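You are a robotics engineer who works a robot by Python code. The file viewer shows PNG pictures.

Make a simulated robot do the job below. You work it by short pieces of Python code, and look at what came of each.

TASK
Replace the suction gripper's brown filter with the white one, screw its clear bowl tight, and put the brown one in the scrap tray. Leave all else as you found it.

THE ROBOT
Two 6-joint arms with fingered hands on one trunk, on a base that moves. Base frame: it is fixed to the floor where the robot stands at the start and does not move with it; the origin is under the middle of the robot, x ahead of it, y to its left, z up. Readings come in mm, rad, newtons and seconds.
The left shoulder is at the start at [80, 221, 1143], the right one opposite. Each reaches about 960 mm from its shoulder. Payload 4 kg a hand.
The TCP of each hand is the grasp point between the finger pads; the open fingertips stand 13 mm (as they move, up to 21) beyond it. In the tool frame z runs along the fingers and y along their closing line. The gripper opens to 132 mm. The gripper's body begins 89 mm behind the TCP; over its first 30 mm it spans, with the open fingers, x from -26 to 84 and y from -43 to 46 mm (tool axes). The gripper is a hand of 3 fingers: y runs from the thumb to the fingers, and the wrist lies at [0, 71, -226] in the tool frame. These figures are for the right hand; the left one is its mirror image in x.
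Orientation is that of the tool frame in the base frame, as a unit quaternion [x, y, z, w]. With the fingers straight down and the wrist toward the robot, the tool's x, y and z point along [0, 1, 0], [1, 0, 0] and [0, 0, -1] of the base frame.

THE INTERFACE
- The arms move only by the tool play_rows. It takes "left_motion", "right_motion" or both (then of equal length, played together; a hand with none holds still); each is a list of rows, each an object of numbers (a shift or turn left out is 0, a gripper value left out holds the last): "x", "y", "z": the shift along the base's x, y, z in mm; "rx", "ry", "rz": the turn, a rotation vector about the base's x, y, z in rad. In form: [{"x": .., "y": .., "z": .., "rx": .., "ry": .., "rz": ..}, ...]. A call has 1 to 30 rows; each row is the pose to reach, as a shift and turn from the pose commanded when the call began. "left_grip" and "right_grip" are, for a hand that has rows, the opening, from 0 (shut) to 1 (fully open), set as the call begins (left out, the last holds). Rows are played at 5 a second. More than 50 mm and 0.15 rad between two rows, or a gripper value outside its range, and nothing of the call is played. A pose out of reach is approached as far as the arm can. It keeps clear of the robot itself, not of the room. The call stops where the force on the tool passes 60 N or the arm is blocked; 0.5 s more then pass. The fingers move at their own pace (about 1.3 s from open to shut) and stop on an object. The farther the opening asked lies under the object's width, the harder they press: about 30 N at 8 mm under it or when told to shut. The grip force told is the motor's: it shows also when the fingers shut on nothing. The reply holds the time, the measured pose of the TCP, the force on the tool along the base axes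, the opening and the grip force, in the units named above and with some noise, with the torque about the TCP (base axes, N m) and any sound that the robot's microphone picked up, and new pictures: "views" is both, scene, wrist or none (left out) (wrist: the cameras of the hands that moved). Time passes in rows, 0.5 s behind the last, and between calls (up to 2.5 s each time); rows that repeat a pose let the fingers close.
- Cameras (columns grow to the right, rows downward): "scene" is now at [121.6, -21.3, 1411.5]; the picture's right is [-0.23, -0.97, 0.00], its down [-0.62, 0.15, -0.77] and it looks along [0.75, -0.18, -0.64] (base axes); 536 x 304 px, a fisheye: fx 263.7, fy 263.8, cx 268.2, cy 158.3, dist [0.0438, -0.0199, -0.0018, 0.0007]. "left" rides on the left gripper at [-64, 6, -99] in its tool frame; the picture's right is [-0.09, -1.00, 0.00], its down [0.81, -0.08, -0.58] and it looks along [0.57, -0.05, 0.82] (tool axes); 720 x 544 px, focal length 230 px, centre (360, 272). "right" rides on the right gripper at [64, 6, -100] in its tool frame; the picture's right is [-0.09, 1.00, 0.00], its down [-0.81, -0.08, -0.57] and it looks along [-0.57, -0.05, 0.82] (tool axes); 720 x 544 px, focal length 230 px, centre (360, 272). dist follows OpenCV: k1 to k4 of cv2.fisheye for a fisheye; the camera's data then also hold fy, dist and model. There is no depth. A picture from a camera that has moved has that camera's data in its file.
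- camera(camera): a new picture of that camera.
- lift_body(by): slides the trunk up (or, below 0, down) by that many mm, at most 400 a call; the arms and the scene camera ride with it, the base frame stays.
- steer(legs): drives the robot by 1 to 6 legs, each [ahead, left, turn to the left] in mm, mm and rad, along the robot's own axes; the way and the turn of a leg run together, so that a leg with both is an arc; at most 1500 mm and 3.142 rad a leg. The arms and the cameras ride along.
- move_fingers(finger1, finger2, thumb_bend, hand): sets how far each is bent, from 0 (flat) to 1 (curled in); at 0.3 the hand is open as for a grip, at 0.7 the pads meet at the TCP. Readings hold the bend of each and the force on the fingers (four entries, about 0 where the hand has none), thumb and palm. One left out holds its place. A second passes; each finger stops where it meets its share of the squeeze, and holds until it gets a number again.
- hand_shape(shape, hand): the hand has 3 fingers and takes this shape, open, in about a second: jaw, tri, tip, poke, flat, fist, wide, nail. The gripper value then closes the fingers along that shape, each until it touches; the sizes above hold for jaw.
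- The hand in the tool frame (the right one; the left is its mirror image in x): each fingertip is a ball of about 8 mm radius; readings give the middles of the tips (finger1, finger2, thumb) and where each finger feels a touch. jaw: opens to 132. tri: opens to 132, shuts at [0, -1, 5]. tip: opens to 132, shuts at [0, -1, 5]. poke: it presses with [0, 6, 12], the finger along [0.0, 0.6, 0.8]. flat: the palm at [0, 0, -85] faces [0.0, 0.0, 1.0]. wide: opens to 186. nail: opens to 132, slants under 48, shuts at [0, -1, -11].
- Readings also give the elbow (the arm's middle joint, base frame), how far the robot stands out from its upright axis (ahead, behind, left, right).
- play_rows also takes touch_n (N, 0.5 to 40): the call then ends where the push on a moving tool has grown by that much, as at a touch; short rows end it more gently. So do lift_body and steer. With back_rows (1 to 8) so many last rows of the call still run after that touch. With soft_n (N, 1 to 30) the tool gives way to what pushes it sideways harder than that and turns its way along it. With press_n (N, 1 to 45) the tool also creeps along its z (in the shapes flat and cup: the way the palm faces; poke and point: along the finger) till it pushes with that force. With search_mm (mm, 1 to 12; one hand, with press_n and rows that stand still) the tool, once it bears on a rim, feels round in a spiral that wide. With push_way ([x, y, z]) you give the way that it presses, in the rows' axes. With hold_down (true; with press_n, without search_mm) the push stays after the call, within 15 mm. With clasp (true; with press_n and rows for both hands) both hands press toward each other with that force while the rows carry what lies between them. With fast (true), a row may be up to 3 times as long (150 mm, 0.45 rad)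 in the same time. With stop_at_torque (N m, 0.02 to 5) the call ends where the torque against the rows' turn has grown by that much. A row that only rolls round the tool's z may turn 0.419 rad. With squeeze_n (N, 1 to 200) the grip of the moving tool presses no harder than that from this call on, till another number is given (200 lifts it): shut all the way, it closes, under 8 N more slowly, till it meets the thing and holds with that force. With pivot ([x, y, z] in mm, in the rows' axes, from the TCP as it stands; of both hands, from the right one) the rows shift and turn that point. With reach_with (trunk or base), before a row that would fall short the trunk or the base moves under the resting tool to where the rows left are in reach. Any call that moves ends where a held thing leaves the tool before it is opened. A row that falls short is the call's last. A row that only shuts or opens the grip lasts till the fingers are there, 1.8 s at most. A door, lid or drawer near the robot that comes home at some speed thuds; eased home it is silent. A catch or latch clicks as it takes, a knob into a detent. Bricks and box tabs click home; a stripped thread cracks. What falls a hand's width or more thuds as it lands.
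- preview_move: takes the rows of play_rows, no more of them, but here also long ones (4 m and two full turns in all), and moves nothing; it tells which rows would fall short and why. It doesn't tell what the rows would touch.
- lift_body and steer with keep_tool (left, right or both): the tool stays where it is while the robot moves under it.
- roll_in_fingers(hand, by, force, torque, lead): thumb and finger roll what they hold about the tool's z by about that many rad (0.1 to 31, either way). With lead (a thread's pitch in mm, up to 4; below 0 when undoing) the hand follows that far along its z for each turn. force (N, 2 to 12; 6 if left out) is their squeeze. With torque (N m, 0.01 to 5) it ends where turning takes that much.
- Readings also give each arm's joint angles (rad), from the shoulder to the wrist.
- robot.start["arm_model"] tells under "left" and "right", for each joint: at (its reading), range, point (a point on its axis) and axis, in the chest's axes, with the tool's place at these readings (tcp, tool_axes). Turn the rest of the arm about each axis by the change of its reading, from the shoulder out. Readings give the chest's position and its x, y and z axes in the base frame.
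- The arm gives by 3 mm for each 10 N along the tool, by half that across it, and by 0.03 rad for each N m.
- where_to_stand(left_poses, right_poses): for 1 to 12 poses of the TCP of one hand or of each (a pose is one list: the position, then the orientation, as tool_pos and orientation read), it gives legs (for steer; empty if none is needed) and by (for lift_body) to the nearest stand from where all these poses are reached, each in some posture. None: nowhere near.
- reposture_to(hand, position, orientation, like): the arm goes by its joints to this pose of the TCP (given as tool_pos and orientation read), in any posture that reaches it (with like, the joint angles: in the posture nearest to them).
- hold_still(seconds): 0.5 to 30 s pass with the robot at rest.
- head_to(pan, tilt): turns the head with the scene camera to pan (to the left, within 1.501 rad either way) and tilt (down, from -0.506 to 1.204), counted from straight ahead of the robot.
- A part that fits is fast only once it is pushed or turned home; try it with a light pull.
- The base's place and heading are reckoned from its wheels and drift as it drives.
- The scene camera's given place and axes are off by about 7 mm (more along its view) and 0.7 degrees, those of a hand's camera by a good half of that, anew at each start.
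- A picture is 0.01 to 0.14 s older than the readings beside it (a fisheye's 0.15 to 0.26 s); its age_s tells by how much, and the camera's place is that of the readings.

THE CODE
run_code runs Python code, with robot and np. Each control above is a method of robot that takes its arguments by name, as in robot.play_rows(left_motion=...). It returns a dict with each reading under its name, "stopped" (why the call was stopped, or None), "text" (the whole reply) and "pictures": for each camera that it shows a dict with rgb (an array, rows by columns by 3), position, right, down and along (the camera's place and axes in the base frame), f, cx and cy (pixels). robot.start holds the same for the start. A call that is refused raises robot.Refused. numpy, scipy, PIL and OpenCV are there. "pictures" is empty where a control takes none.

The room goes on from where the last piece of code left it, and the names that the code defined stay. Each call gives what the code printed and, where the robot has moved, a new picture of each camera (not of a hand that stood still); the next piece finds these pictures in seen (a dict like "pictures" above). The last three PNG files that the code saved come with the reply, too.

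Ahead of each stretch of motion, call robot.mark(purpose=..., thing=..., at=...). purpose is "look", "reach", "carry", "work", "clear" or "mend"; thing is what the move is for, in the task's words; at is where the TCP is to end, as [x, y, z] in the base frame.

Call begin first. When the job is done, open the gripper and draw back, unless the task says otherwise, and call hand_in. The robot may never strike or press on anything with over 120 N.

Request:
begin()

```text
The code runs in /workdir/runs/start0.
time: 0.0
left_tool_pos: [282.4, 428.3, 598.5]
left_orientation: [0.685, 0.685, 0.248, -0.004]
left_force: [0.3, 0.1, 0.7]
left_wrist_torque: [0.01, 0.02, -0.01]
left_grip_width: 131.8
left_grip_force: 0.0
left_shape: jaw
left_bend: [0.3, 0.3, 0.3]
left_finger forces: [0.0, 0.0, 0.0, 0.0, 0.1, 0.0]
left_fingertips: [[-12.4, 75.0, 5.5], [11.3, 74.2, 5.2], [0.1, -74.7, 4.7]]
left_joint angles: [0.579, -0.405, 0.0, 2.194, -0.487, -1.89, -0.585]
left_elbow: [-14.9, 159.1, 783.8]
right_tool_pos: [262.9, -214.3, 1200.7]
right_orientation: [0.707, 0.707, 0.001, 0.001]
right_force: [0.4, -1.2, 0.1]
right_wrist_torque: [0.02, -0.04, 0.0]
right_grip_width: 131.8
right_grip_force: 0.1
right_shape: jaw
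right_bend: [0.3, 0.3, 0.3]
right_finger forces: [0.0, 0.1, 0.0, 0.0, 0.0, 0.0]
right_fingertips: [[12.1, 74.3, 4.3], [-12.2, 74.1, 4.3], [-0.1, -75.0, 3.4]]
right_joint angles: [-0.023, 1.372, 0.0, 2.246, -0.016, 1.97, 0.01]
right_elbow: [453.6, -210.6, 1104.7]
trunk travel left (down, up): [-395.0, 445.0]
robot x, y, heading: [3.9, -0.8, -0.001]
stands out: [526.0, 290.0, 447.0, 294.0]
chest position: [2.3, 0.4, 1143.1]
chest axes: [[1.0, 0.0, -0.0018], [0.0, 1.0, -0.0001], [0.0018, 0.0001, 1.0]]
head pan, tilt: [-0.236, 0.691]
at 0 s; pictures: scene, right, left
```

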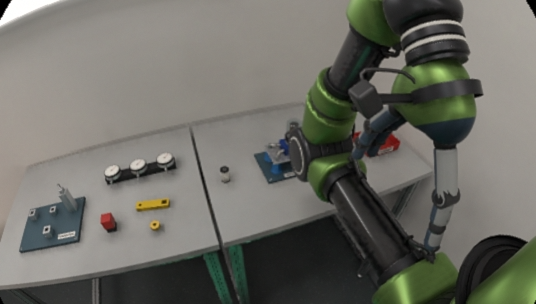

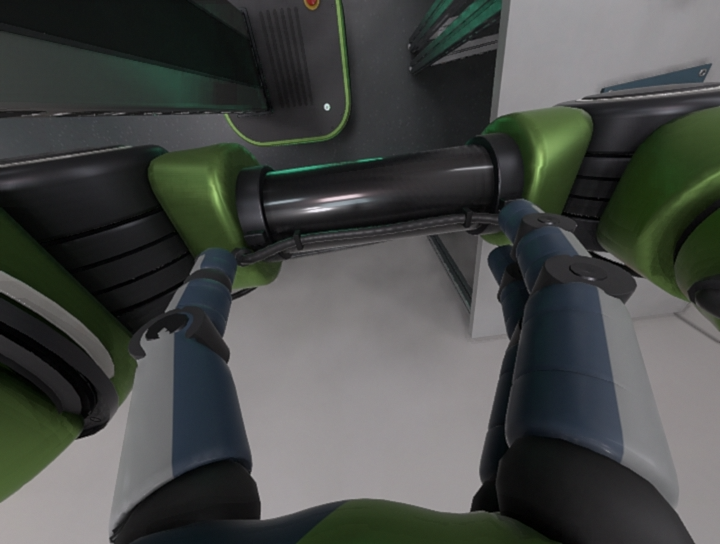

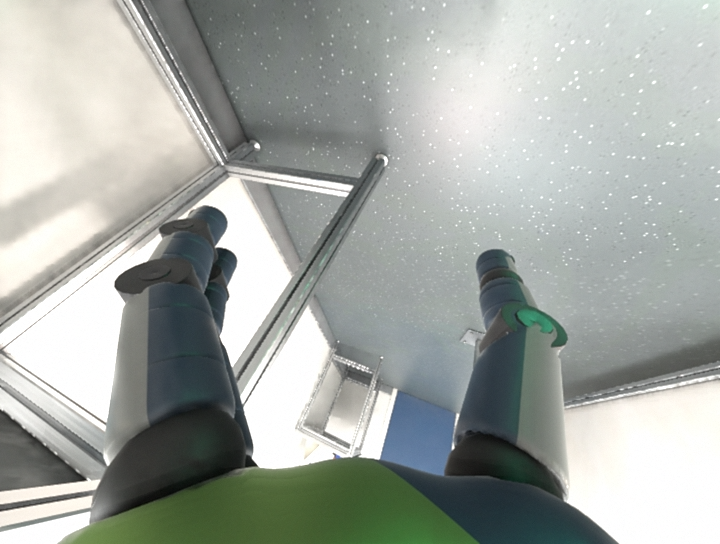

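```python
from PIL import Image
import cv2, json
s=robot.start
print(s.keys())
print(json.dumps(s['arm_model'],default=str))
p=s['pictures']['scene']
print({k:v for k,v in p.items() if k!='rgb'})
r=robot.camera(camera='scene')
p=r['pictures']['scene']
im=Image.fromarray(p['rgb']); im.resize((536*3,304*3),Image.LANCZOS).save('s0.png')
im.crop((200,90,440,230)).resize((1440,840),Image.BICUBIC).save('s1.png')
```

```text
dict_keys(['stopped', 'text', 'time', 'left_tool_pos', 'left_orientation', 'left_force', 'left_wrist_torque', 'left_grip_width', 'left_grip_force', 'left_shape', 'left_bend', 'left_finger forces', 'left_fingertips', 'left_joint angles', 'left_elbow', 'right_tool_pos', 'right_orientation', 'right_force', 'right_wrist_torque', 'right_grip_width', 'right_grip_force', 'right_shape', 'right_bend', 'right_finger forces', 'right_fingertips', 'right_joint angles', 'right_elbow', 'trunk travel left (down, up)', 'robot x, y, heading', 'stands out', 'chest position', 'chest axes', 'head pan, tilt', 'pictures', 'arm_model'])
{"left": {"at": [0.57927, -0.40544, 0.0, 2.19388, -0.48625, -1.88949, -0.58503], "range": [[-1.8675, 1.8675], [-1.15192, 2.16421], [0.0, 0.0], [0.03491, 2.56563], [-2.86234, 2.86234], [-2.00713, 2.00713], [-3.00197, 3.00197]], "point": [[77.8, 220.7, 103.9], [78.0, 220.7, 0.3], [41.0, 196.4, -103.1], [-16.0, 158.9, -359.4], [80.3, 221.9, -372.7], [270.3, 346.2, -322.1], [246.1, 367.4, -384.2]], "axis": [[-0.0018, -0.0001, 1.0], [0.5474, -0.8369, 0.0009], [0.0, 0.0, 0.0], [0.5474, -0.8369, 0.0009], [-0.8167, -0.5345, -0.2175], [0.5692, -0.6846, -0.4553], [0.3456, -0.3032, 0.8881]], "slides": [false, false, false, false, false, false, false], "tcp": [279.9, 428.2, -543.6], "tool_axes": [[-0.0627, 0.9368, 0.3442], [0.9394, -0.0611, 0.3374], [0.3371,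 0.3445, -0.8762]]}, "right": {"at": [-0.02234, 1.37183, 0.0, 2.24694, -0.01641, 1.96995, 0.01065], "range": [[-1.8675, 1.8675], [-1.15192, 2.16421], [0.0, 0.0], [0.03491, 2.56563], [-2.86234, 2.86234], [-2.00713, 2.00713], [-3.00197, 3.00197]], "point": [[77.8, -221.0, 103.9], [78.0, -220.9, 0.3], [188.2, -218.5, -21.8], [453.0, -212.6, -36.0], [436.3, -212.9, 78.6], [329.1, -215.3, 285.0], [284.4, -215.3, 231.1]], "axis": [[0.0018, 0.0001, -1.0], [0.0224, -0.9997, -0.0001], [0.0, 0.0, 0.0], [0.0224, -0.9997, -0.0001], [-0.4608, -0.0104, 0.8875], [0.0078, -0.9999, -0.0076], [-0.6386, 0.0009, -0.7695]], "slides": [false, false, false, false, false, false, false], "tcp": [259.6, -215.1, 59.0], "tool_axes": [[0.0004, 1.0, 0.0009], [1.0, -0.0004, 0.0055], [0.0055, 0.0009, -1.0]]}}
{'position': array([ 121.6,  -21.3, 1411.5]), 'right': array([-2.343e-01, -9.722e-01,  5.000e-04]), 'down': array([-0.6212,  0.1493, -0.7693]), 'along': array([ 0.7478, -0.1805, -0.6389]), 'f': 263.7, 'cx': 268.2, 'cy': 158.3, 'fy': 263.8, 'dist': array([ 0.0438, -0.0199, -0.0018,  0.0007]), 'model': 'fisheye', 'age_s': 0.219}
at 0 s; pictures: s0.png, s1.png
```

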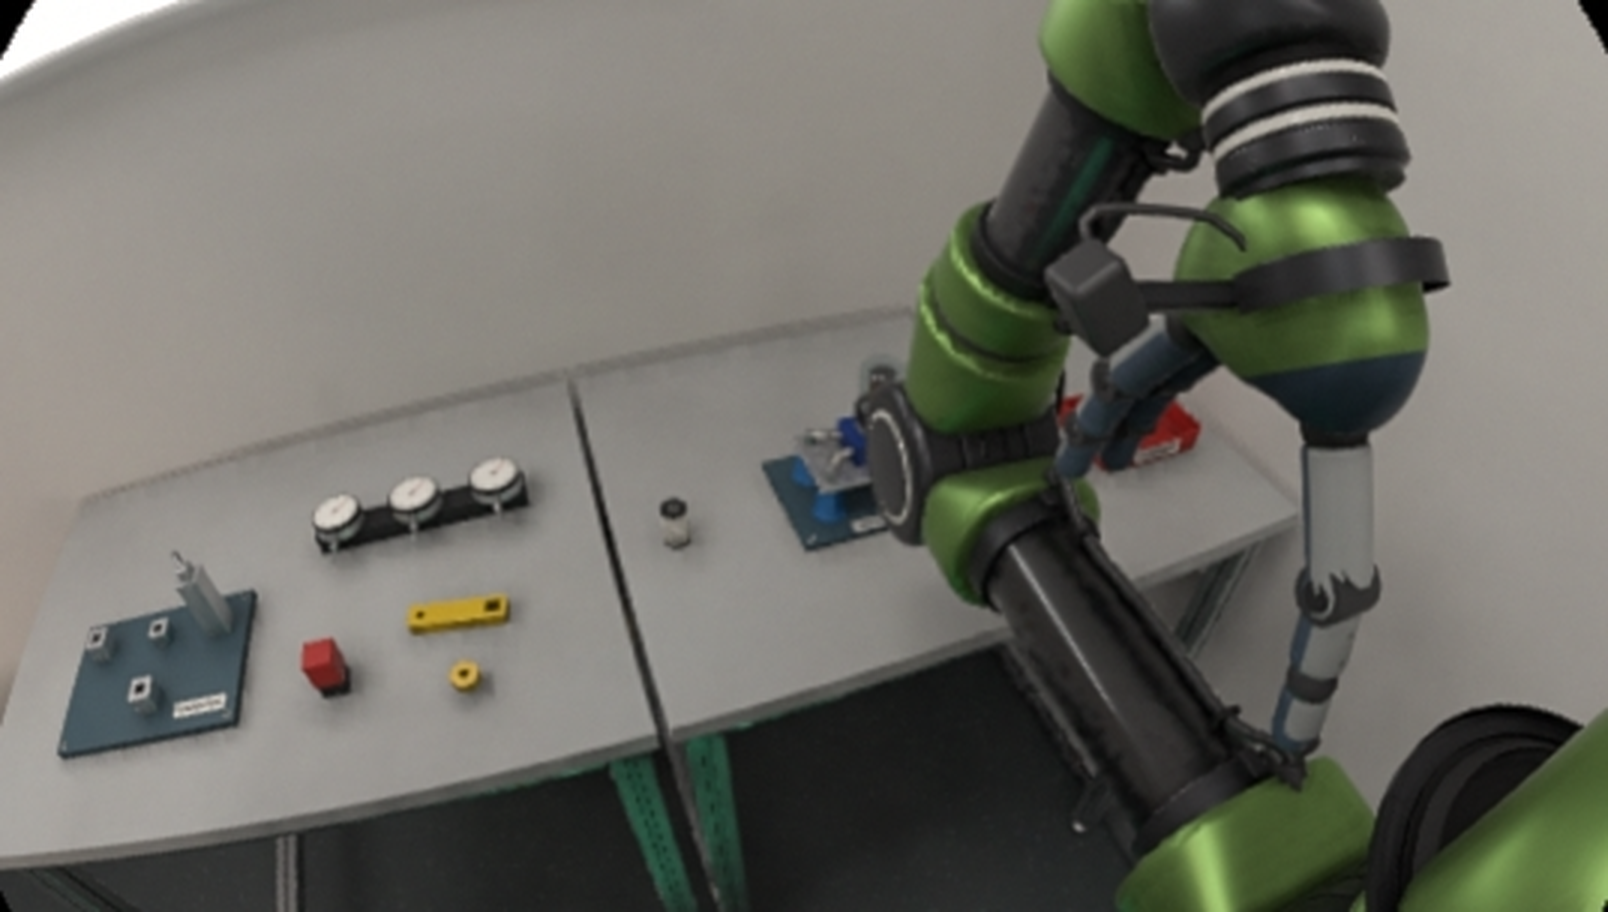

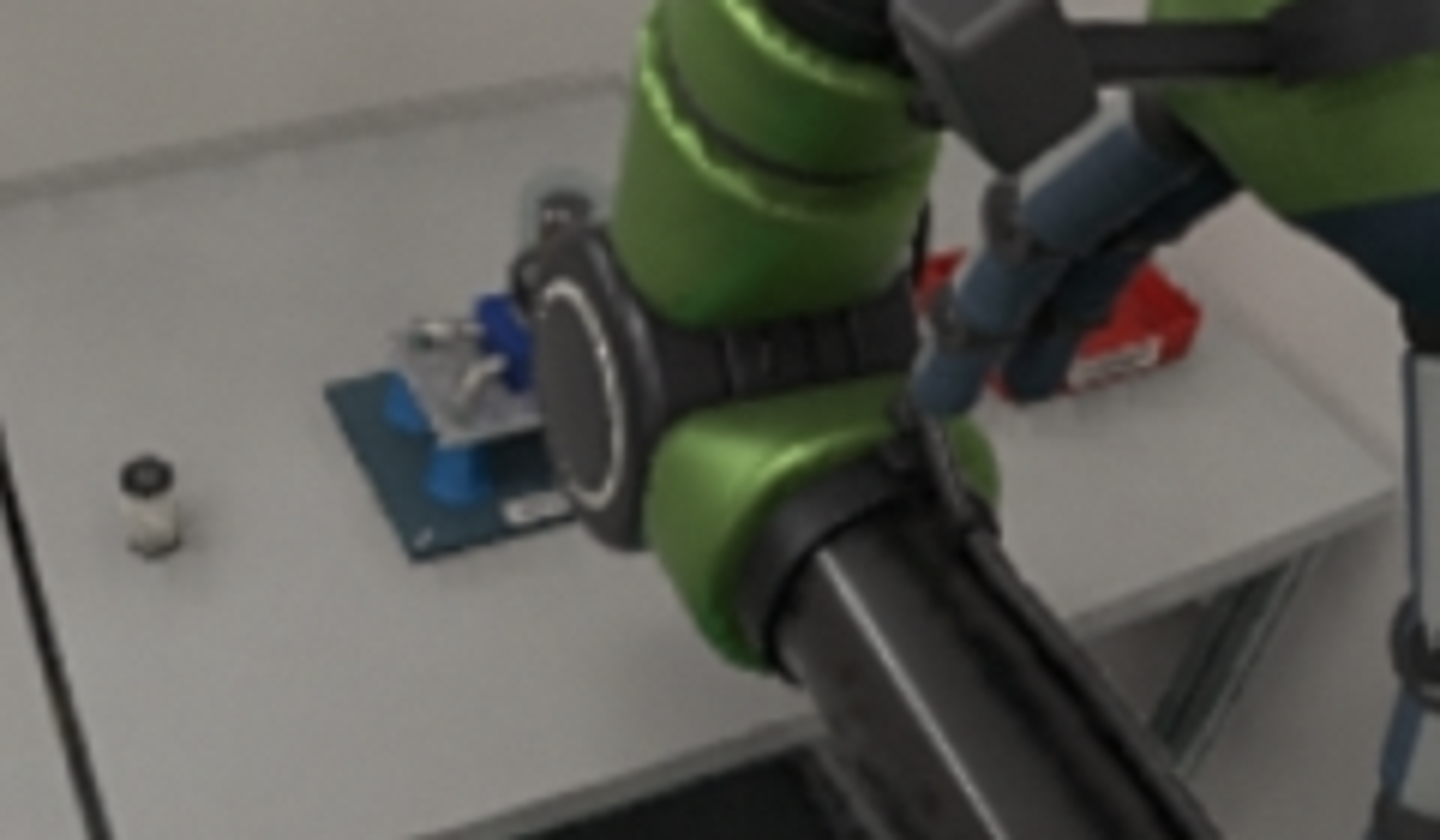

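```python
from scipy.spatial.transform import Rotation as Rot
def ray(p,u,v):
    if p.get('model')=='fisheye':
        K=np.array([[p['f'],0,p['cx']],[0,p['fy'],p['cy']],[0,0,1.]])
        xy=cv2.fisheye.undistortPoints(np.array([[[u,v]]],float),K,np.array(p['dist'],float)).ravel()
    else:
        xy=np.array([(u-p['cx'])/p['f'],(v-p['cy'])/p['f']])
    d=np.array(p['right'])*xy[0]+np.array(p['down'])*xy[1]+np.array(p['along'])
    return np.array(p['position'],float),d/np.linalg.norm(d)
def proj(p,X):
    X=np.atleast_2d(np.array(X,float))-np.array(p['position'])
    c=np.stack([X@np.array(p['right']),X@np.array(p['down']),X@np.array(p['along'])],1)
    if p.get('model')=='fisheye':
        r=np.hypot(c[:,0],c[:,1]); th=np.arctan2(r,c[:,2]); k=p['dist']
        td=th*(1+k[0]*th**2+k[1]*th**4+k[2]*th**6+k[3]*th**8)
        return np.stack([p['cx']+p['f']*td*c[:,0]/r,p['cy']+p['fy']*td*c[:,1]/r],1)
    return np.stack([p['cx']+p['f']*c[:,0]/c[:,2],p['cy']+p['f']*c[:,1]/c[:,2]],1)
def onz(p,u,v,z):
    o,d=ray(p,u,v); return o+d*(z-o[2])/d[2]
def tri(*rays):
    A=np.zeros((3,3));b=np.zeros(3)
    for o,d in rays:
        M=np.eye(3)-np.outer(d,d);A+=M;b+=M@o
    X=np.linalg.solve(A,b)
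    return X,[float(np.linalg.norm(np.cross(X-o,d))) for o,d in rays]
def crop(p,box,k,name):
    Image.fromarray(p['rgb']).crop(box).resize(((box[2]-box[0])*k,(box[3]-box[1])*k),Image.BICUBIC).save(name)
np.set_printoptions(precision=3,suppress=True)
S0=p; R0=robot.camera(camera='right')['pictures']['right']
print({k:v for k,v in R0.items() if k!='rgb'})
crop(R0,(400,0,720,400),3,'r0.png')
print(tri(ray(S0,432.7,172.0),ray(R0,472,337)))
print(tri(ray(S0,269,183),ray(R0,711,64)))
```

```text
{'position': array([ 270.1, -150.5, 1300.3]), 'right': array([ 0.996, -0.095,  0.003]), 'down': array([-0.079, -0.815,  0.575]), 'along': array([-0.052, -0.572, -0.818]), 'f': 229.8, 'cx': 360.0, 'cy': 272.0, 'age_s': 0.025}
(array([ 485.104, -594.651,  956.646]), [0.9662041390770619, 0.9662041390766595])
(array([ 530.448, -131.841, 1033.801]), [34.43327815038121, 34.4332781503813])
at 0 s; pictures: r0.png
```

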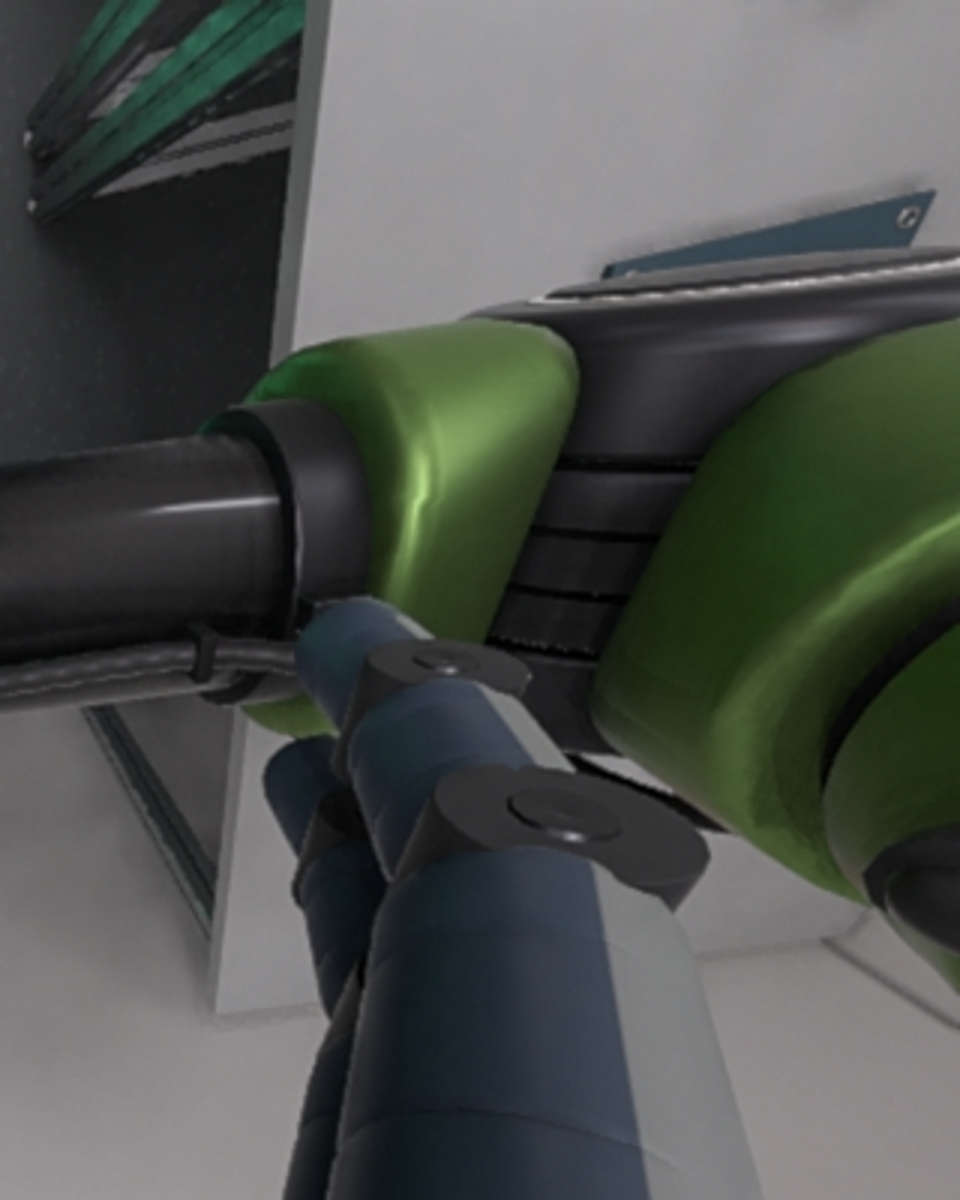

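```python
print(tri(ray(S0,254.2,154.3),ray(R0,711.5,63.5)))
print(tri(ray(S0,269,182.5),ray(R0,601.7,88.3)))
print(tri(ray(S0,432.7,171.0),ray(R0,472,337)))
for z in (900,950):
  print(z)
  for n,(u,v) in dict(white=(225.5,180.5),pl_fl=(254.2,154.3),pl_nl=(269,182.5),tray_nl=(367,156),tray_nr=(397,149),edge=(223,245),edge2=(333,209),back=(191,126)).items():
    print(n,onz(S0,u,v,z))
```

```text
(array([ 814.413, -141.48 ,  838.133]), [6.9362635350682496, 6.936263535068195])
(array([ 638.705, -153.81 ,  868.538]), [8.66082139389918, 8.66082139389911])
(array([ 478.709, -581.76 ,  967.957]), [0.13097357539179405, 0.13097357539183652])
900
white [654.136 -27.727 900.   ]
pl_fl [ 749.243 -128.212  900.   ]
pl_nl [ 618.913 -143.636  900.   ]
tray_nl [ 657.533 -476.194  900.   ]
tray_nr [ 665.599 -606.693  900.   ]
edge [448.574   3.802 900.   ]
edge2 [ 487.395 -277.949  900.   ]
back [967.985  67.342 900.   ]
950
white [602.08  -27.098 950.   ]
pl_fl [ 687.89  -117.761  950.   ]
pl_nl [ 570.3   -131.678  950.   ]
tray_nl [ 605.145 -431.728  950.   ]
tray_nr [ 612.422 -549.47   950.   ]
edge [416.611   1.348 950.   ]
edge2 [ 451.638 -252.861  950.   ]
back [885.25   58.677 950.   ]
at 0 s; pictures: none, as the robot has not moved
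```

```python
from scipy.optimize import least_squares
AM=robot.start['arm_model']
def fk(side,q,pts=False):
    m=AM[side]; R=np.eye(3); t=np.zeros(3); P=[]
    for i in range(7):
        a=np.array(m['axis'][i]); p0=np.array(m['point'][i])
        P.append(R@p0+t)
        if np.linalg.norm(a)<0.5: continue
        Ri=Rot.from_rotvec(a/np.linalg.norm(a)*(q[i]-m['at'][i])).as_matrix()
        t=t+R@(p0-Ri@p0); R=R@Ri
    T=R@np.array(m['tcp'])+t; A=R@np.array(m['tool_axes']).T
    return (T,A,P) if pts else (T,A)
IDX=[0,1,3,4,5,6]
def ik(side,pos,A,q0):
    m=AM[side]; lo=np.array(m['range'])[IDX,0]; hi=np.array(m['range'])[IDX,1]
    def f(x):
        q=np.zeros(7);q[IDX]=x;T,B=fk(side,q)
        return np.r_[(T-pos)/200,Rot.from_matrix(B@A.T).as_rotvec()]
    r=least_squares(f,np.clip(np.array(q0)[IDX],lo+1e-4,hi-1e-4),bounds=(lo,hi),max_nfev=60)
    q=np.zeros(7);q[IDX]=r.x
    return q,np.linalg.norm(r.fun)
def down(psi):  # tool y at heading psi
    y=np.array([np.cos(psi),np.sin(psi),0]);z=np.array([0,0,-1.]);return np.stack([np.cross(y,z),y,z],1)
def allik(side,pos,A):
    out=[]
    for q5,q6,q7 in [(0,-1.2,0),(1.5,1.2,0),(-1.5,1.2,0),(0,-1,2),(0,-1,-2),(2.5,1,1),(-2.5,1,-1),(2.5,1,-1),(-2.5,1,1)]:
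        q,e=ik(side,pos,A,[0,0.8,0,1.2,q5,q6,q7])
        if e<2e-3 and not any(np.abs(q-o).max()<0.05 for o in out): out.append(q)
    return out
for pos in ([620,-270,-150],[620,-270,-350],[520,-270,-300]):
    print(pos)
    for psi in range(-180,180,30):
        print('  ',psi,[np.round(q,2).tolist() for q in allik('right',np.array(pos),down(np.radians(psi)))])
```

```text
[620, -270, -150]
   -180 []
   -150 []
   -120 []
   -90 []
   -60 []
   -30 []
   0 []
   30 []
   60 []
   90 []
   120 []
   150 []
[620, -270, -350]
   -180 []
   -150 [[0.17, 0.47, 0.0, 1.81, 0.43, -1.69, 2.63], [0.17, 0.47, 0.0, 1.81, -2.71, 1.69, -0.52]]
   -120 [[0.21, 0.53, 0.0, 1.69, 0.7, -1.89, 2.22], [0.21, 0.53, 0.0, 1.69, -2.44, 1.89, -0.92]]
   -90 []
   -60 []
   -30 []
   0 []
   30 []
   60 []
   90 []
   120 [[-0.02, 0.51, 0.0, 1.74, -0.62, -1.81, -2.36], [-0.02, 0.51, 0.0, 1.74, 2.52, 1.81, 0.78]]
   150 [[0.03, 0.45, 0.0, 1.83, -0.31, -1.65, -2.77], [0.03, 0.45, 0.0, 1.83, 2.83, 1.65, 0.37]]
[520, -270, -300]
   -180 []
   -150 [[0.22, 0.36, 0.0, 2.19, 0.49, -1.95, 2.72], [0.22, 0.36, 0.0, 2.19, -2.65, 1.95, -0.42]]
   -120 []
   -90 []
   -60 []
   -30 []
   0 []
   30 []
   60 []
   90 []
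   120 []
   150 [[0.04, 0.34, 0.0, 2.22, -0.33, -1.91, -2.87], [0.04, 0.34, 0.0, 2.22, 2.82, 1.91, 0.27]]
at 0 s; pictures: none, as the robot has not moved
```

```python
def yawrange(side,pos):
    o=[]
    for psi in range(-180,180,20):
        A=down(np.radians(psi))
        s=[]
        for seed in ([0,0.5,0,1.2,0.3,-1.2,2.],[0,0.5,0,1.2,-0.3,-1.2,-2.],[0,0.5,0,1.2,2.5,1.2,0],[0,0.5,0,1.2,-2.5,1.2,0]):
            q,e=ik(side,np.array(pos),A,seed)
            if e<2e-3: s.append(q);break
        if s:o.append(psi)
    return o
for z in (-400,-500,-600,-700):
    for x in (400,500,600,700):
        print(x,z,yawrange('right',[x,-250,z]))
```

```text
400 -400 [-160, -140, -120, 120, 140, 160]
500 -400 [-160, -140, -120, 120, 140, 160]
600 -400 [-160, -140, -120, -100, 100, 120, 140, 160]
700 -400 [-160, -140, -120, -100, -80, 80, 100, 120, 140, 160]
400 -500 [-160, -140, -120, -100, 100, 120, 140, 160]
500 -500 [-160, -140, -120, -100, 100, 120, 140, 160]
600 -500 [-160, -140, -120, -100, -80, 80, 100, 120, 140, 160]
700 -500 [-160, -140, -120, -100, -80, -60, 60, 80, 100, 120, 140, 160]
400 -600 [-180, -160, -140, -120, -100, -80, 80, 100, 120, 140, 160]
500 -600 [-160, -140, -120, -100, -80, 60, 80, 100, 120, 140, 160]
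600 -600 [-160, -140, -120, -100, -80, -60, -40, 40, 60, 80, 100, 120, 140, 160]
700 -600 [-160, -140, -120, 100, 120, 140, 160]
400 -700 [-180, -160, -140, -120, -100, -80, -60, -40, 40, 60, 80, 100, 120, 140, 160]
500 -700 [-160, -140, -120, -100, -80, -60, -40, -20, 0, 20, 40, 60, 80, 100, 120, 140, 160]
600 -700 [-160, -140, -120, -100, -80, 80, 100, 120, 140, 160]
700 -700 []
at 0 s; pictures: none, as the robot has not moved
```

```python
def show(r,keys=None):
    for k,v in r.items():
        if k in('text','pictures','arm_model'): continue
        if keys and not any(s in k for s in keys): continue
        print(k,v)
robot.mark(purpose='reach',thing='clear bowl of the suction gripper',at=[263,-214,1600])
r=robot.lift_body(by=400); show(r,['stopped','pos','chest','trunk'])
r=robot.head_to(pan=-0.3,tilt=1.0); S1=r['pictures']['scene']
crop(S1,(0,0,536,304),3,'s0.png')
```

```text
stopped None
left_tool_pos [282.5, 428.8, 997.8]
right_tool_pos [264.2, -216.1, 1600.7]
trunk travel left (down, up) [-795.0, 45.0]
chest position [3.1, -0.0, 1540.4]
chest axes [[1.0, 0.0, -0.0017], [0.0, 1.0, -0.0001], [0.0017, 0.0001, 1.0]]
at 7 s; pictures: scene, right, left, s0.png
```

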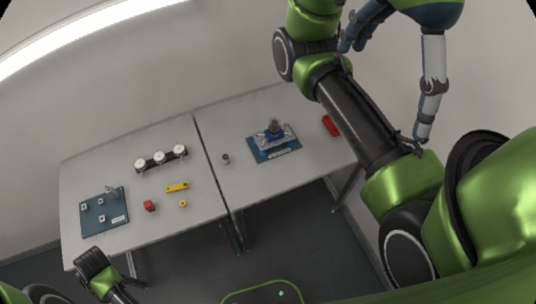

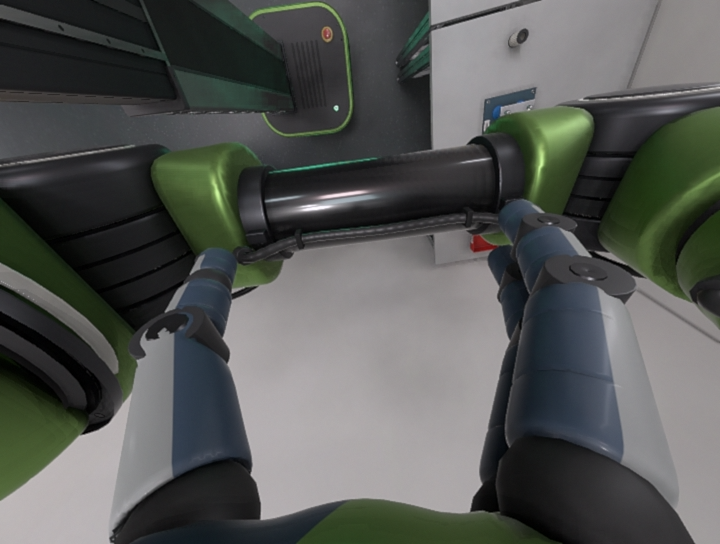

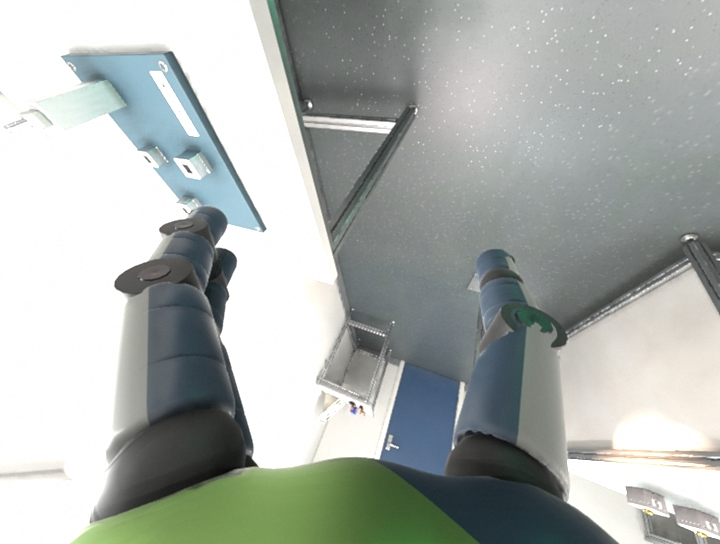

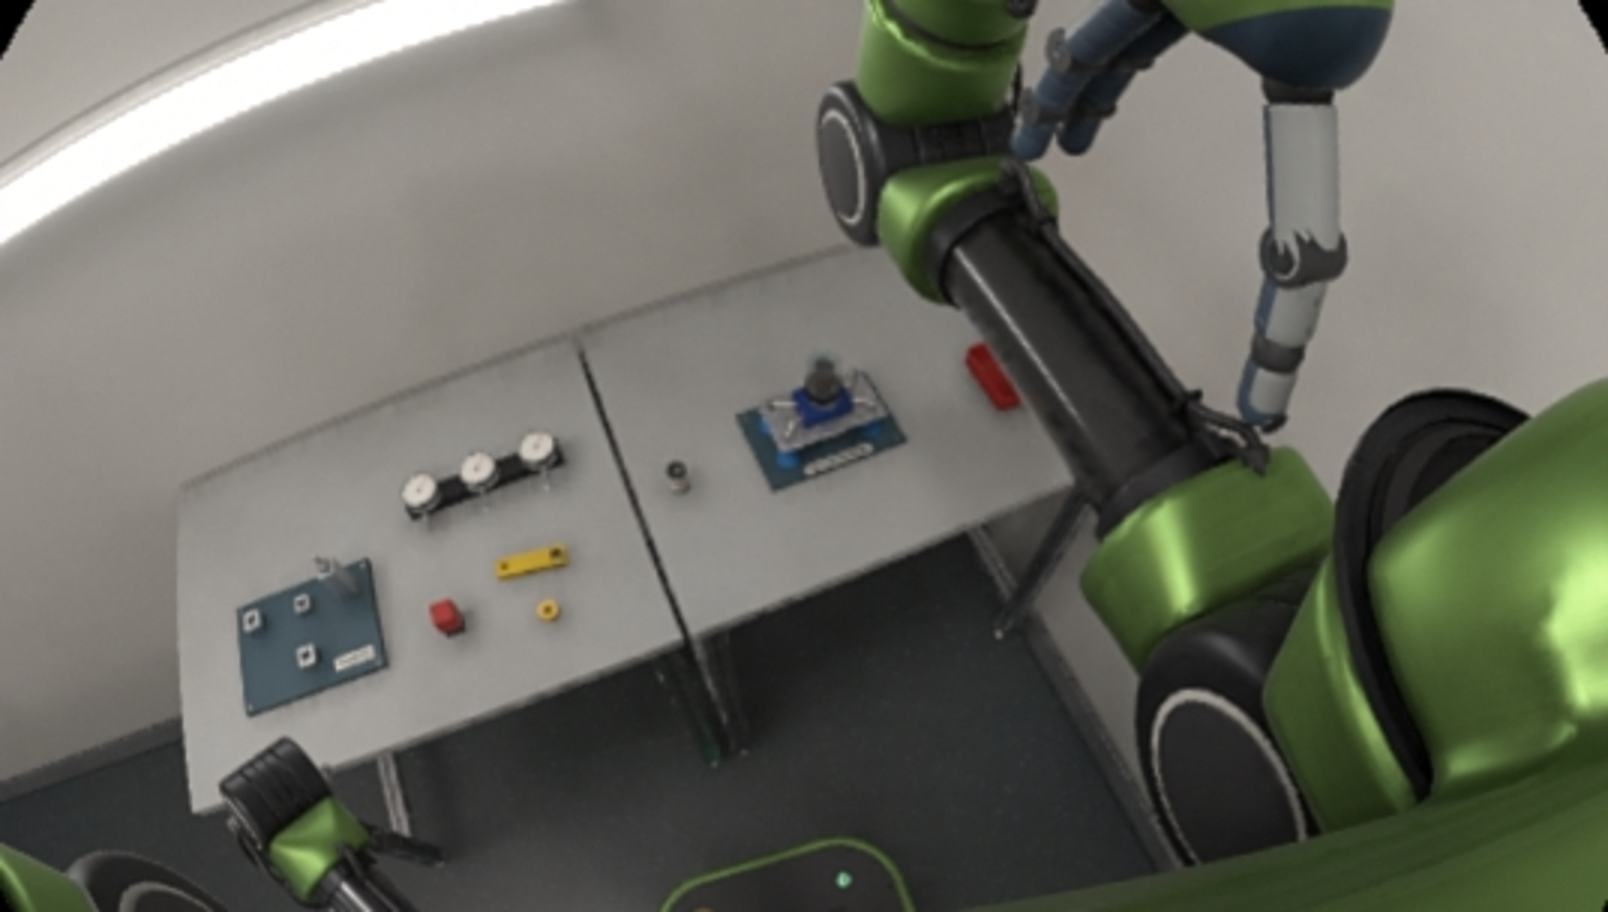

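```python
def avg(cam,n=6):
    ps=[robot.camera(camera=cam)['pictures'][cam] for _ in range(n)]
    p=dict(ps[-1]); p['rgb']=np.clip(np.mean([q['rgb'].astype(float) for q in ps],0)+.5,0,255).astype(np.uint8)
    for k in('position','right','down','along'): p[k]=np.mean([np.array(q[k]) for q in ps],0)
    return p
S1=avg('scene',5); R1=avg('right',3); L1=avg('left',2)
crop(S1,(210,100,350,180),10,'s1.png')
crop(R1,(420,0,600,140),7,'r0.png')
print(S1['position'])
print('pl_fl',tri(ray(S0,254.2,154.3),ray(S1,245.7,138.3)))
print('pl_nl',tri(ray(S0,269,182.5),ray(S1,258,163)))
print('white top',tri(ray(S0,224.6,169.2),ray(S1,225.3,156.3)))
print('bowl top',tri(ray(S0,293.7,123),ray(S1,274.3,121.5)))
```

```text
[ 104.   -21.7 1783.7]
pl_fl (array([ 794.187, -134.599,  863.578]), [1.250338787782254, 1.2503387877821706])
pl_nl (array([ 659.008, -151.954,  859.194]), [1.501842949105981, 1.5018429491059335])
white top (array([707.879, -29.06 , 894.569]), [1.6148741792612136, 1.6148741792612276])
bowl top (array([ 731.06 , -242.55 , 1008.601]), [1.2764823895868924, 1.2764823895869875])
at 7 s; pictures: s1.png, r0.png
```

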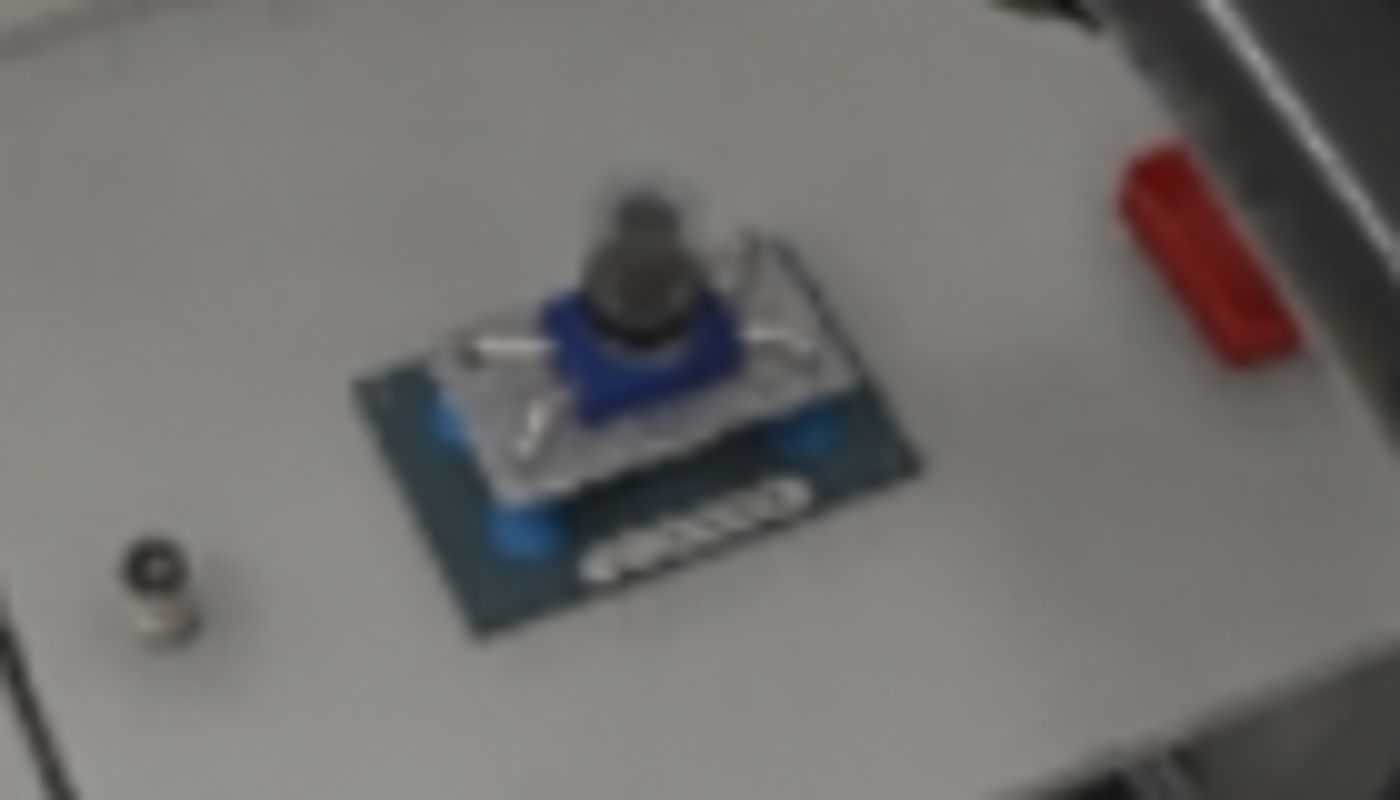

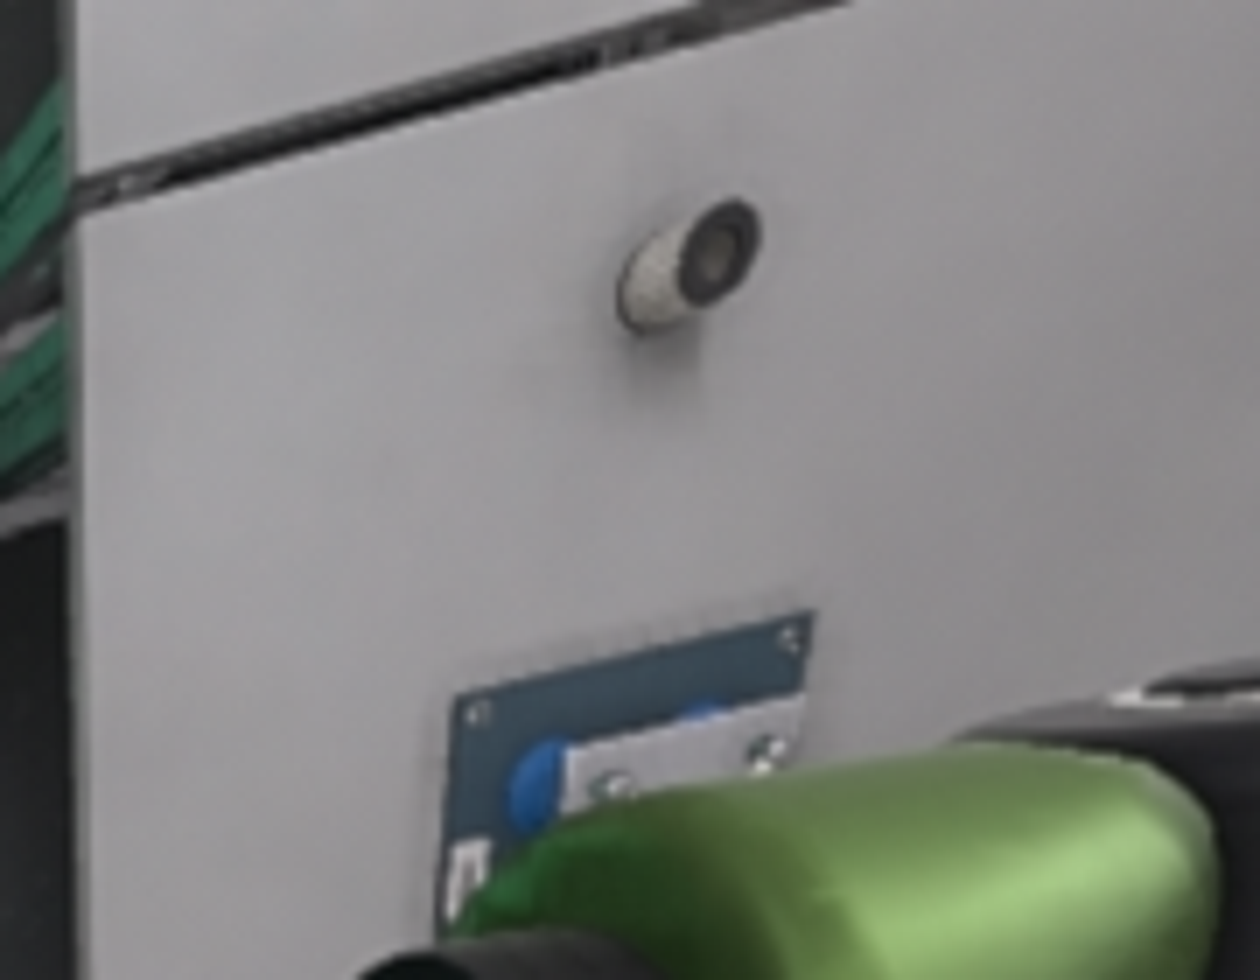

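```python
print('post top',tri(ray(S1,107,187),ray(S0,58.7,184.5)), 'post foot',onz(S1,116,196,858))
for n,(u,v) in dict(p1=(83,237.5),p2=(129,222),p3=(123,186.5),p4=(79,203),e1=(65,270),e2=(230,212),e3=(325,174),tr1=(322,120),tr2=(333,136.5),tr3=(340,135)).items(): print(n,onz(S1,u,v,855))
def rng(pos,ch,seed):
    o=[]
    for psi in range(40,200,5):
        q,e=ik('right',np.array(pos)-np.array(ch),down(np.radians(psi)),seed)
        if e<2e-3:o.append(psi)
    return (min(o),max(o),len(o)) if o else None
for d in (120,170,220):
    ch=[3+d,0,1541]
    print(d)
    for n,pos in dict(bowl=[733,-243,990],above=[733,-243,1090],white=[708,-29,880],tray=[740,-560,920],park=[600,-200,890]).items():
        print('  ',n,rng(pos,ch,[0,0.5,0,1.2,2.5,1.2,0.5]),rng(pos,ch,[0,0.5,0,1.2,-0.6,-1.2,-2.4]))
```

```text
post top (array([650.818, 447.924, 981.543]), [0.9831965544772856, 0.9831965544774783]) post foot [679.291 473.274 858.   ]
p1 [526.885 647.555 855.   ]
p2 [548.317 418.274 855.   ]
p3 [718.586 439.406 855.   ]
p4 [694.959 674.045 855.   ]
e1 [400.587 752.089 855.   ]
e2 [485.125   9.903 855.   ]
e3 [ 530.158 -397.35   855.   ]
tr1 [ 800.901 -503.34   855.   ]
tr2 [ 696.509 -511.848  855.   ]
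tr3 [ 695.044 -547.381  855.   ]
120
   bowl (55, 155, 21) (55, 170, 24)
   above (85, 155, 15) (85, 170, 18)
   white (90, 185, 20) (90, 195, 22)
   tray (90, 130, 9) (90, 140, 11)
   park (50, 165, 24) (50, 175, 26)
170
   bowl (65, 155, 19) (65, 170, 22)
   above (90, 155, 14) (90, 165, 16)
   white (55, 185, 27) (40, 195, 32)
   tray (55, 125, 15) (55, 140, 18)
   park (60, 165, 22) (60, 175, 24)
220
   bowl (75, 155, 17) (75, 170, 20)
   above (95, 155, 13) (95, 165, 15)
   white (55, 185, 27) (50, 195, 30)
   tray (40, 125, 18) (40, 135, 20)
   park (60, 165, 22) (60, 175, 24)
at 7 s; pictures: none, as the robot has not moved
```

```python
robot.mark(purpose='reach',thing='clear bowl of the suction gripper',at=[660,-275,1100])
r=robot.steer(legs=[[150,0,0]]); show(r,['stopped','pos','chest','robot x'])
S2=r['pictures']['scene']
ch=np.array(r['chest position'])
tp=np.array([660,-275,1100.]); A=down(np.radians(120))
q,e=ik('right',tp-ch,A,[0,0.5,0,1.2,2.5,1.2,0.5]); print(q,e)
```

```text
stopped None
left_tool_pos [433.9, 428.4, 996.9]
right_tool_pos [415.1, -216.4, 1600.7]
robot x, y, heading [150.2, 5.9, -0.001]
chest position [153.2, 0.0, 1541.1]
chest axes [[1.0, -0.002, -0.0036], [0.002, 1.0, -0.0001], [0.0036, 0.0001, 1.0]]
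[-0.018  0.124  0.     2.012  2.537  1.72   0.843] 3.421647482892165e-12
at 9 s; pictures: scene, right, left
```

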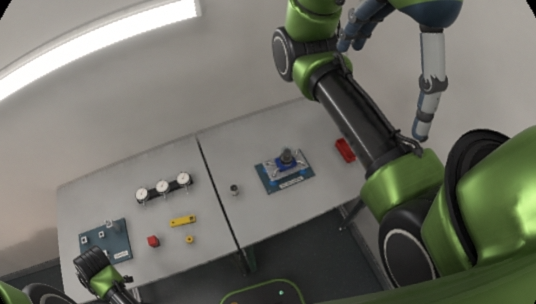

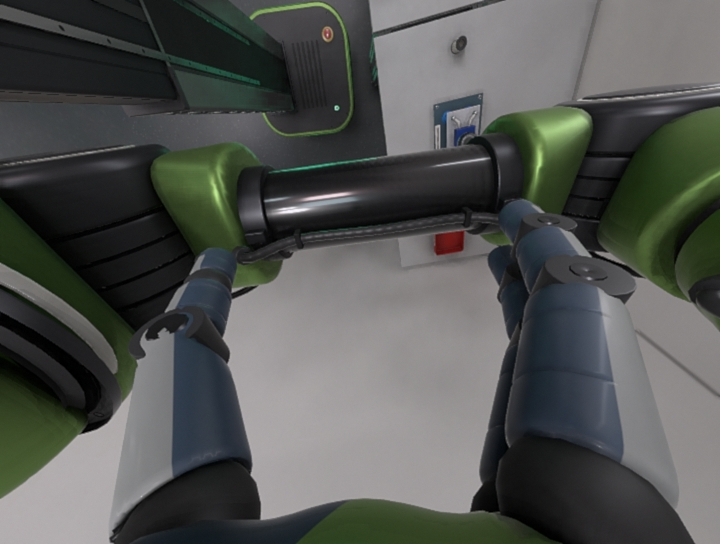

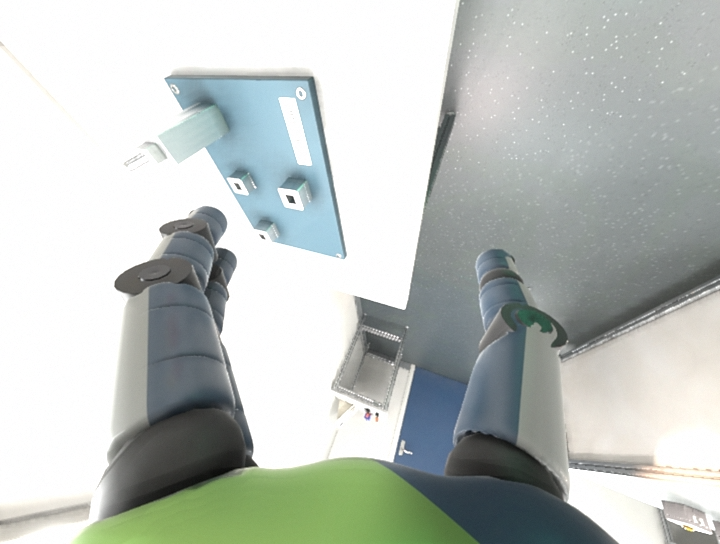

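```python
S2=avg('scene',4); R2=avg('right',2)
tp=np.array([670,-275,1080.])
q,e=ik('right',tp-ch,A,q); print(q,e)
robot.mark(purpose='reach',thing='clear bowl of the suction gripper',at=tp.tolist())
r=robot.reposture_to(hand='right',position=tp.tolist(),orientation=Rot.from_matrix(A).as_quat().tolist(),like=q.tolist())
show(r,['stopped','right','chest'])
R3=avg('right',3)
crop(R3,(240,130,480,330),5,'r0.png')
```

```text
[-0.018  0.126  0.     1.945  2.541  1.666  0.879] 8.687206396751856e-10
stopped None
right_tool_pos [670.1, -275.2, 1080.2]
right_orientation [-0.26, 0.965, 0.001, 0.001]
right_force [0.5, 0.4, -0.2]
right_wrist_torque [0.0, 0.02, 0.01]
right_grip_width 131.8
right_grip_force 0.0
right_shape jaw
right_bend [0.3, 0.3, 0.3]
right_finger forces [0.0, 0.1, 0.1, 0.0, 0.0, 0.0]
right_fingertips [[12.1, 74.3, 4.3], [-12.2, 74.1, 4.3], [-0.1, -75.0, 3.4]]
right_joint angles [-0.017, 0.133, 0.0, 1.944, 2.545, 1.667, 0.874]
right_elbow [315.6, -219.5, 1171.7]
chest position [150.1, 0.3, 1540.9]
chest axes [[1.0, -0.002, -0.0013], [0.002, 1.0, -0.0001], [0.0013, 0.0001, 1.0]]
at 14 s; pictures: scene, right, r0.png
```

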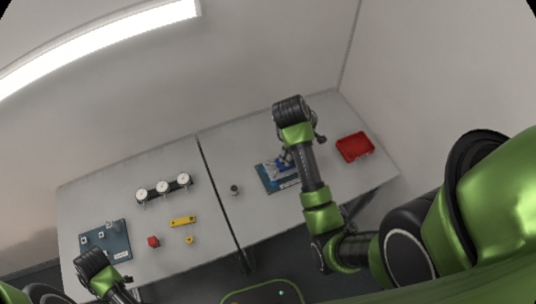

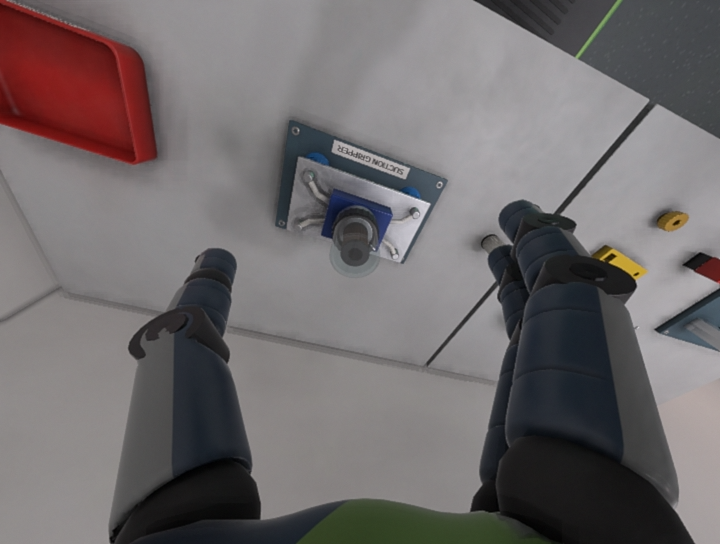

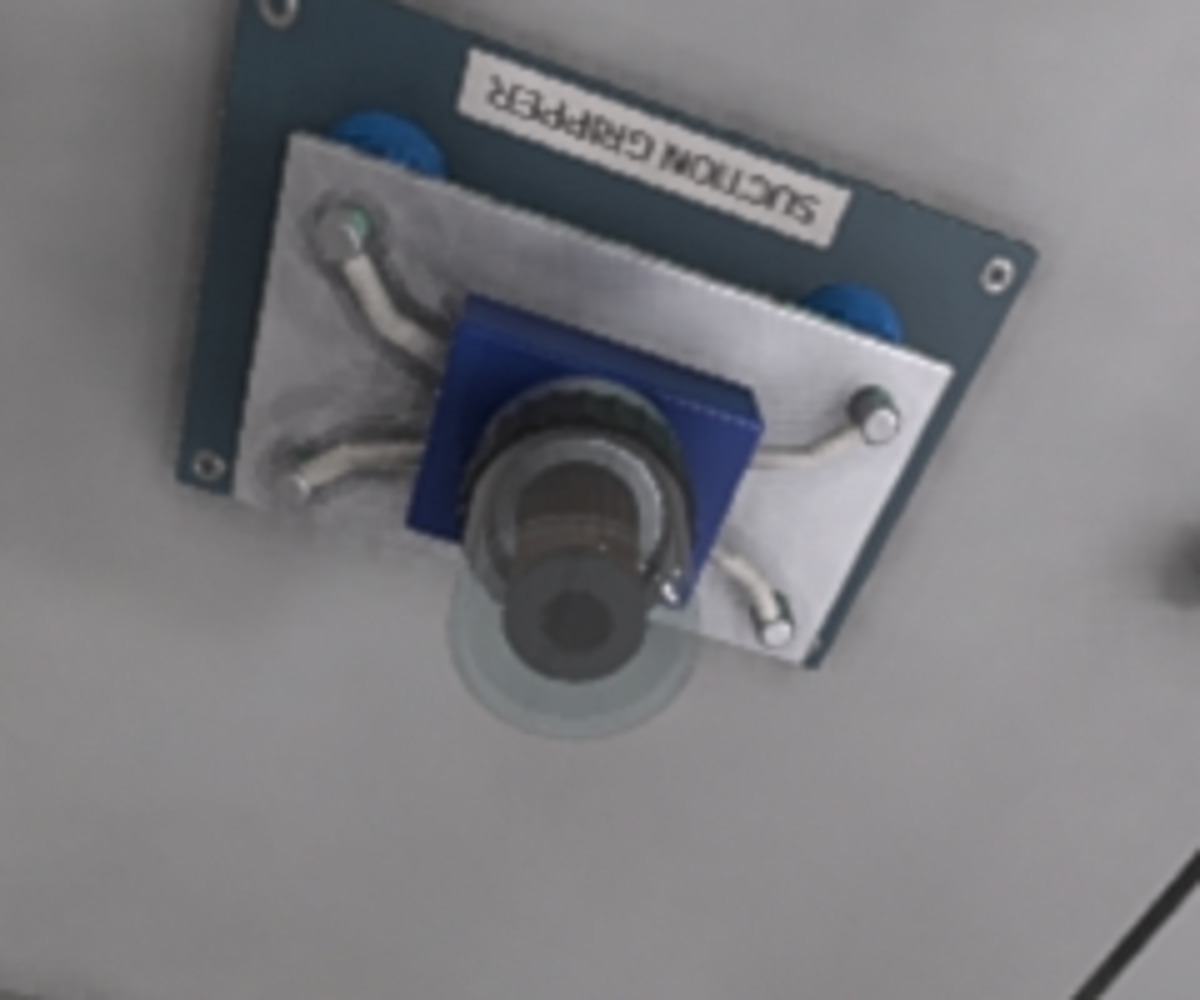

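```python
R3=avg('right',8)
def enh(p,box,k,name,lo=None,hi=None):
    a=p['rgb'][box[1]:box[3],box[0]:box[2]].astype(float)
    lo=np.percentile(a,0.5) if lo is None else lo; hi=np.percentile(a,99) if hi is None else hi
    a=np.clip((a-lo)/(hi-lo),0,1)**0.8*255
    Image.fromarray(a.astype(np.uint8)).resize(((box[2]-box[0])*k,(box[3]-box[1])*k),Image.BICUBIC).save(name)
enh(R3,(315,185,400,285),12,'r0.png')
def c(box,k,x,y): return (box[0]+x/k-0.5,box[1]+y/k-0.5)
b=(240,130)
ft=c(b,5,575,617)
print('filter top',tri(ray(R3,*ft),ray(S1,274.3,121.5),ray(S0,293.3,125.5)))
print('pl_nl',tri(ray(R3,*c(b,5,1038,250)),ray(S1,257.5,163),ray(S0,268.5,182)))
print('pl_nl',tri(ray(R3,*c(b,5,1038,250)),ray(R1,*c((420,0),7,455,695))))
print(R3['position'])
```

```text
filter top (array([ 731.399, -249.554,  992.968]), [18.540391177991612, 11.319448188748375, 7.356047464752467])
pl_nl (array([ 643.659, -154.608,  869.802]), [19.085969442495728, 11.764905460796818, 7.359716861178001])
pl_nl (array([ 635.906, -159.765,  852.809]), [4.906566733035942, 4.906566733036174])
[ 612.4 -302.8 1179.6]
at 14 s; pictures: r0.png
```

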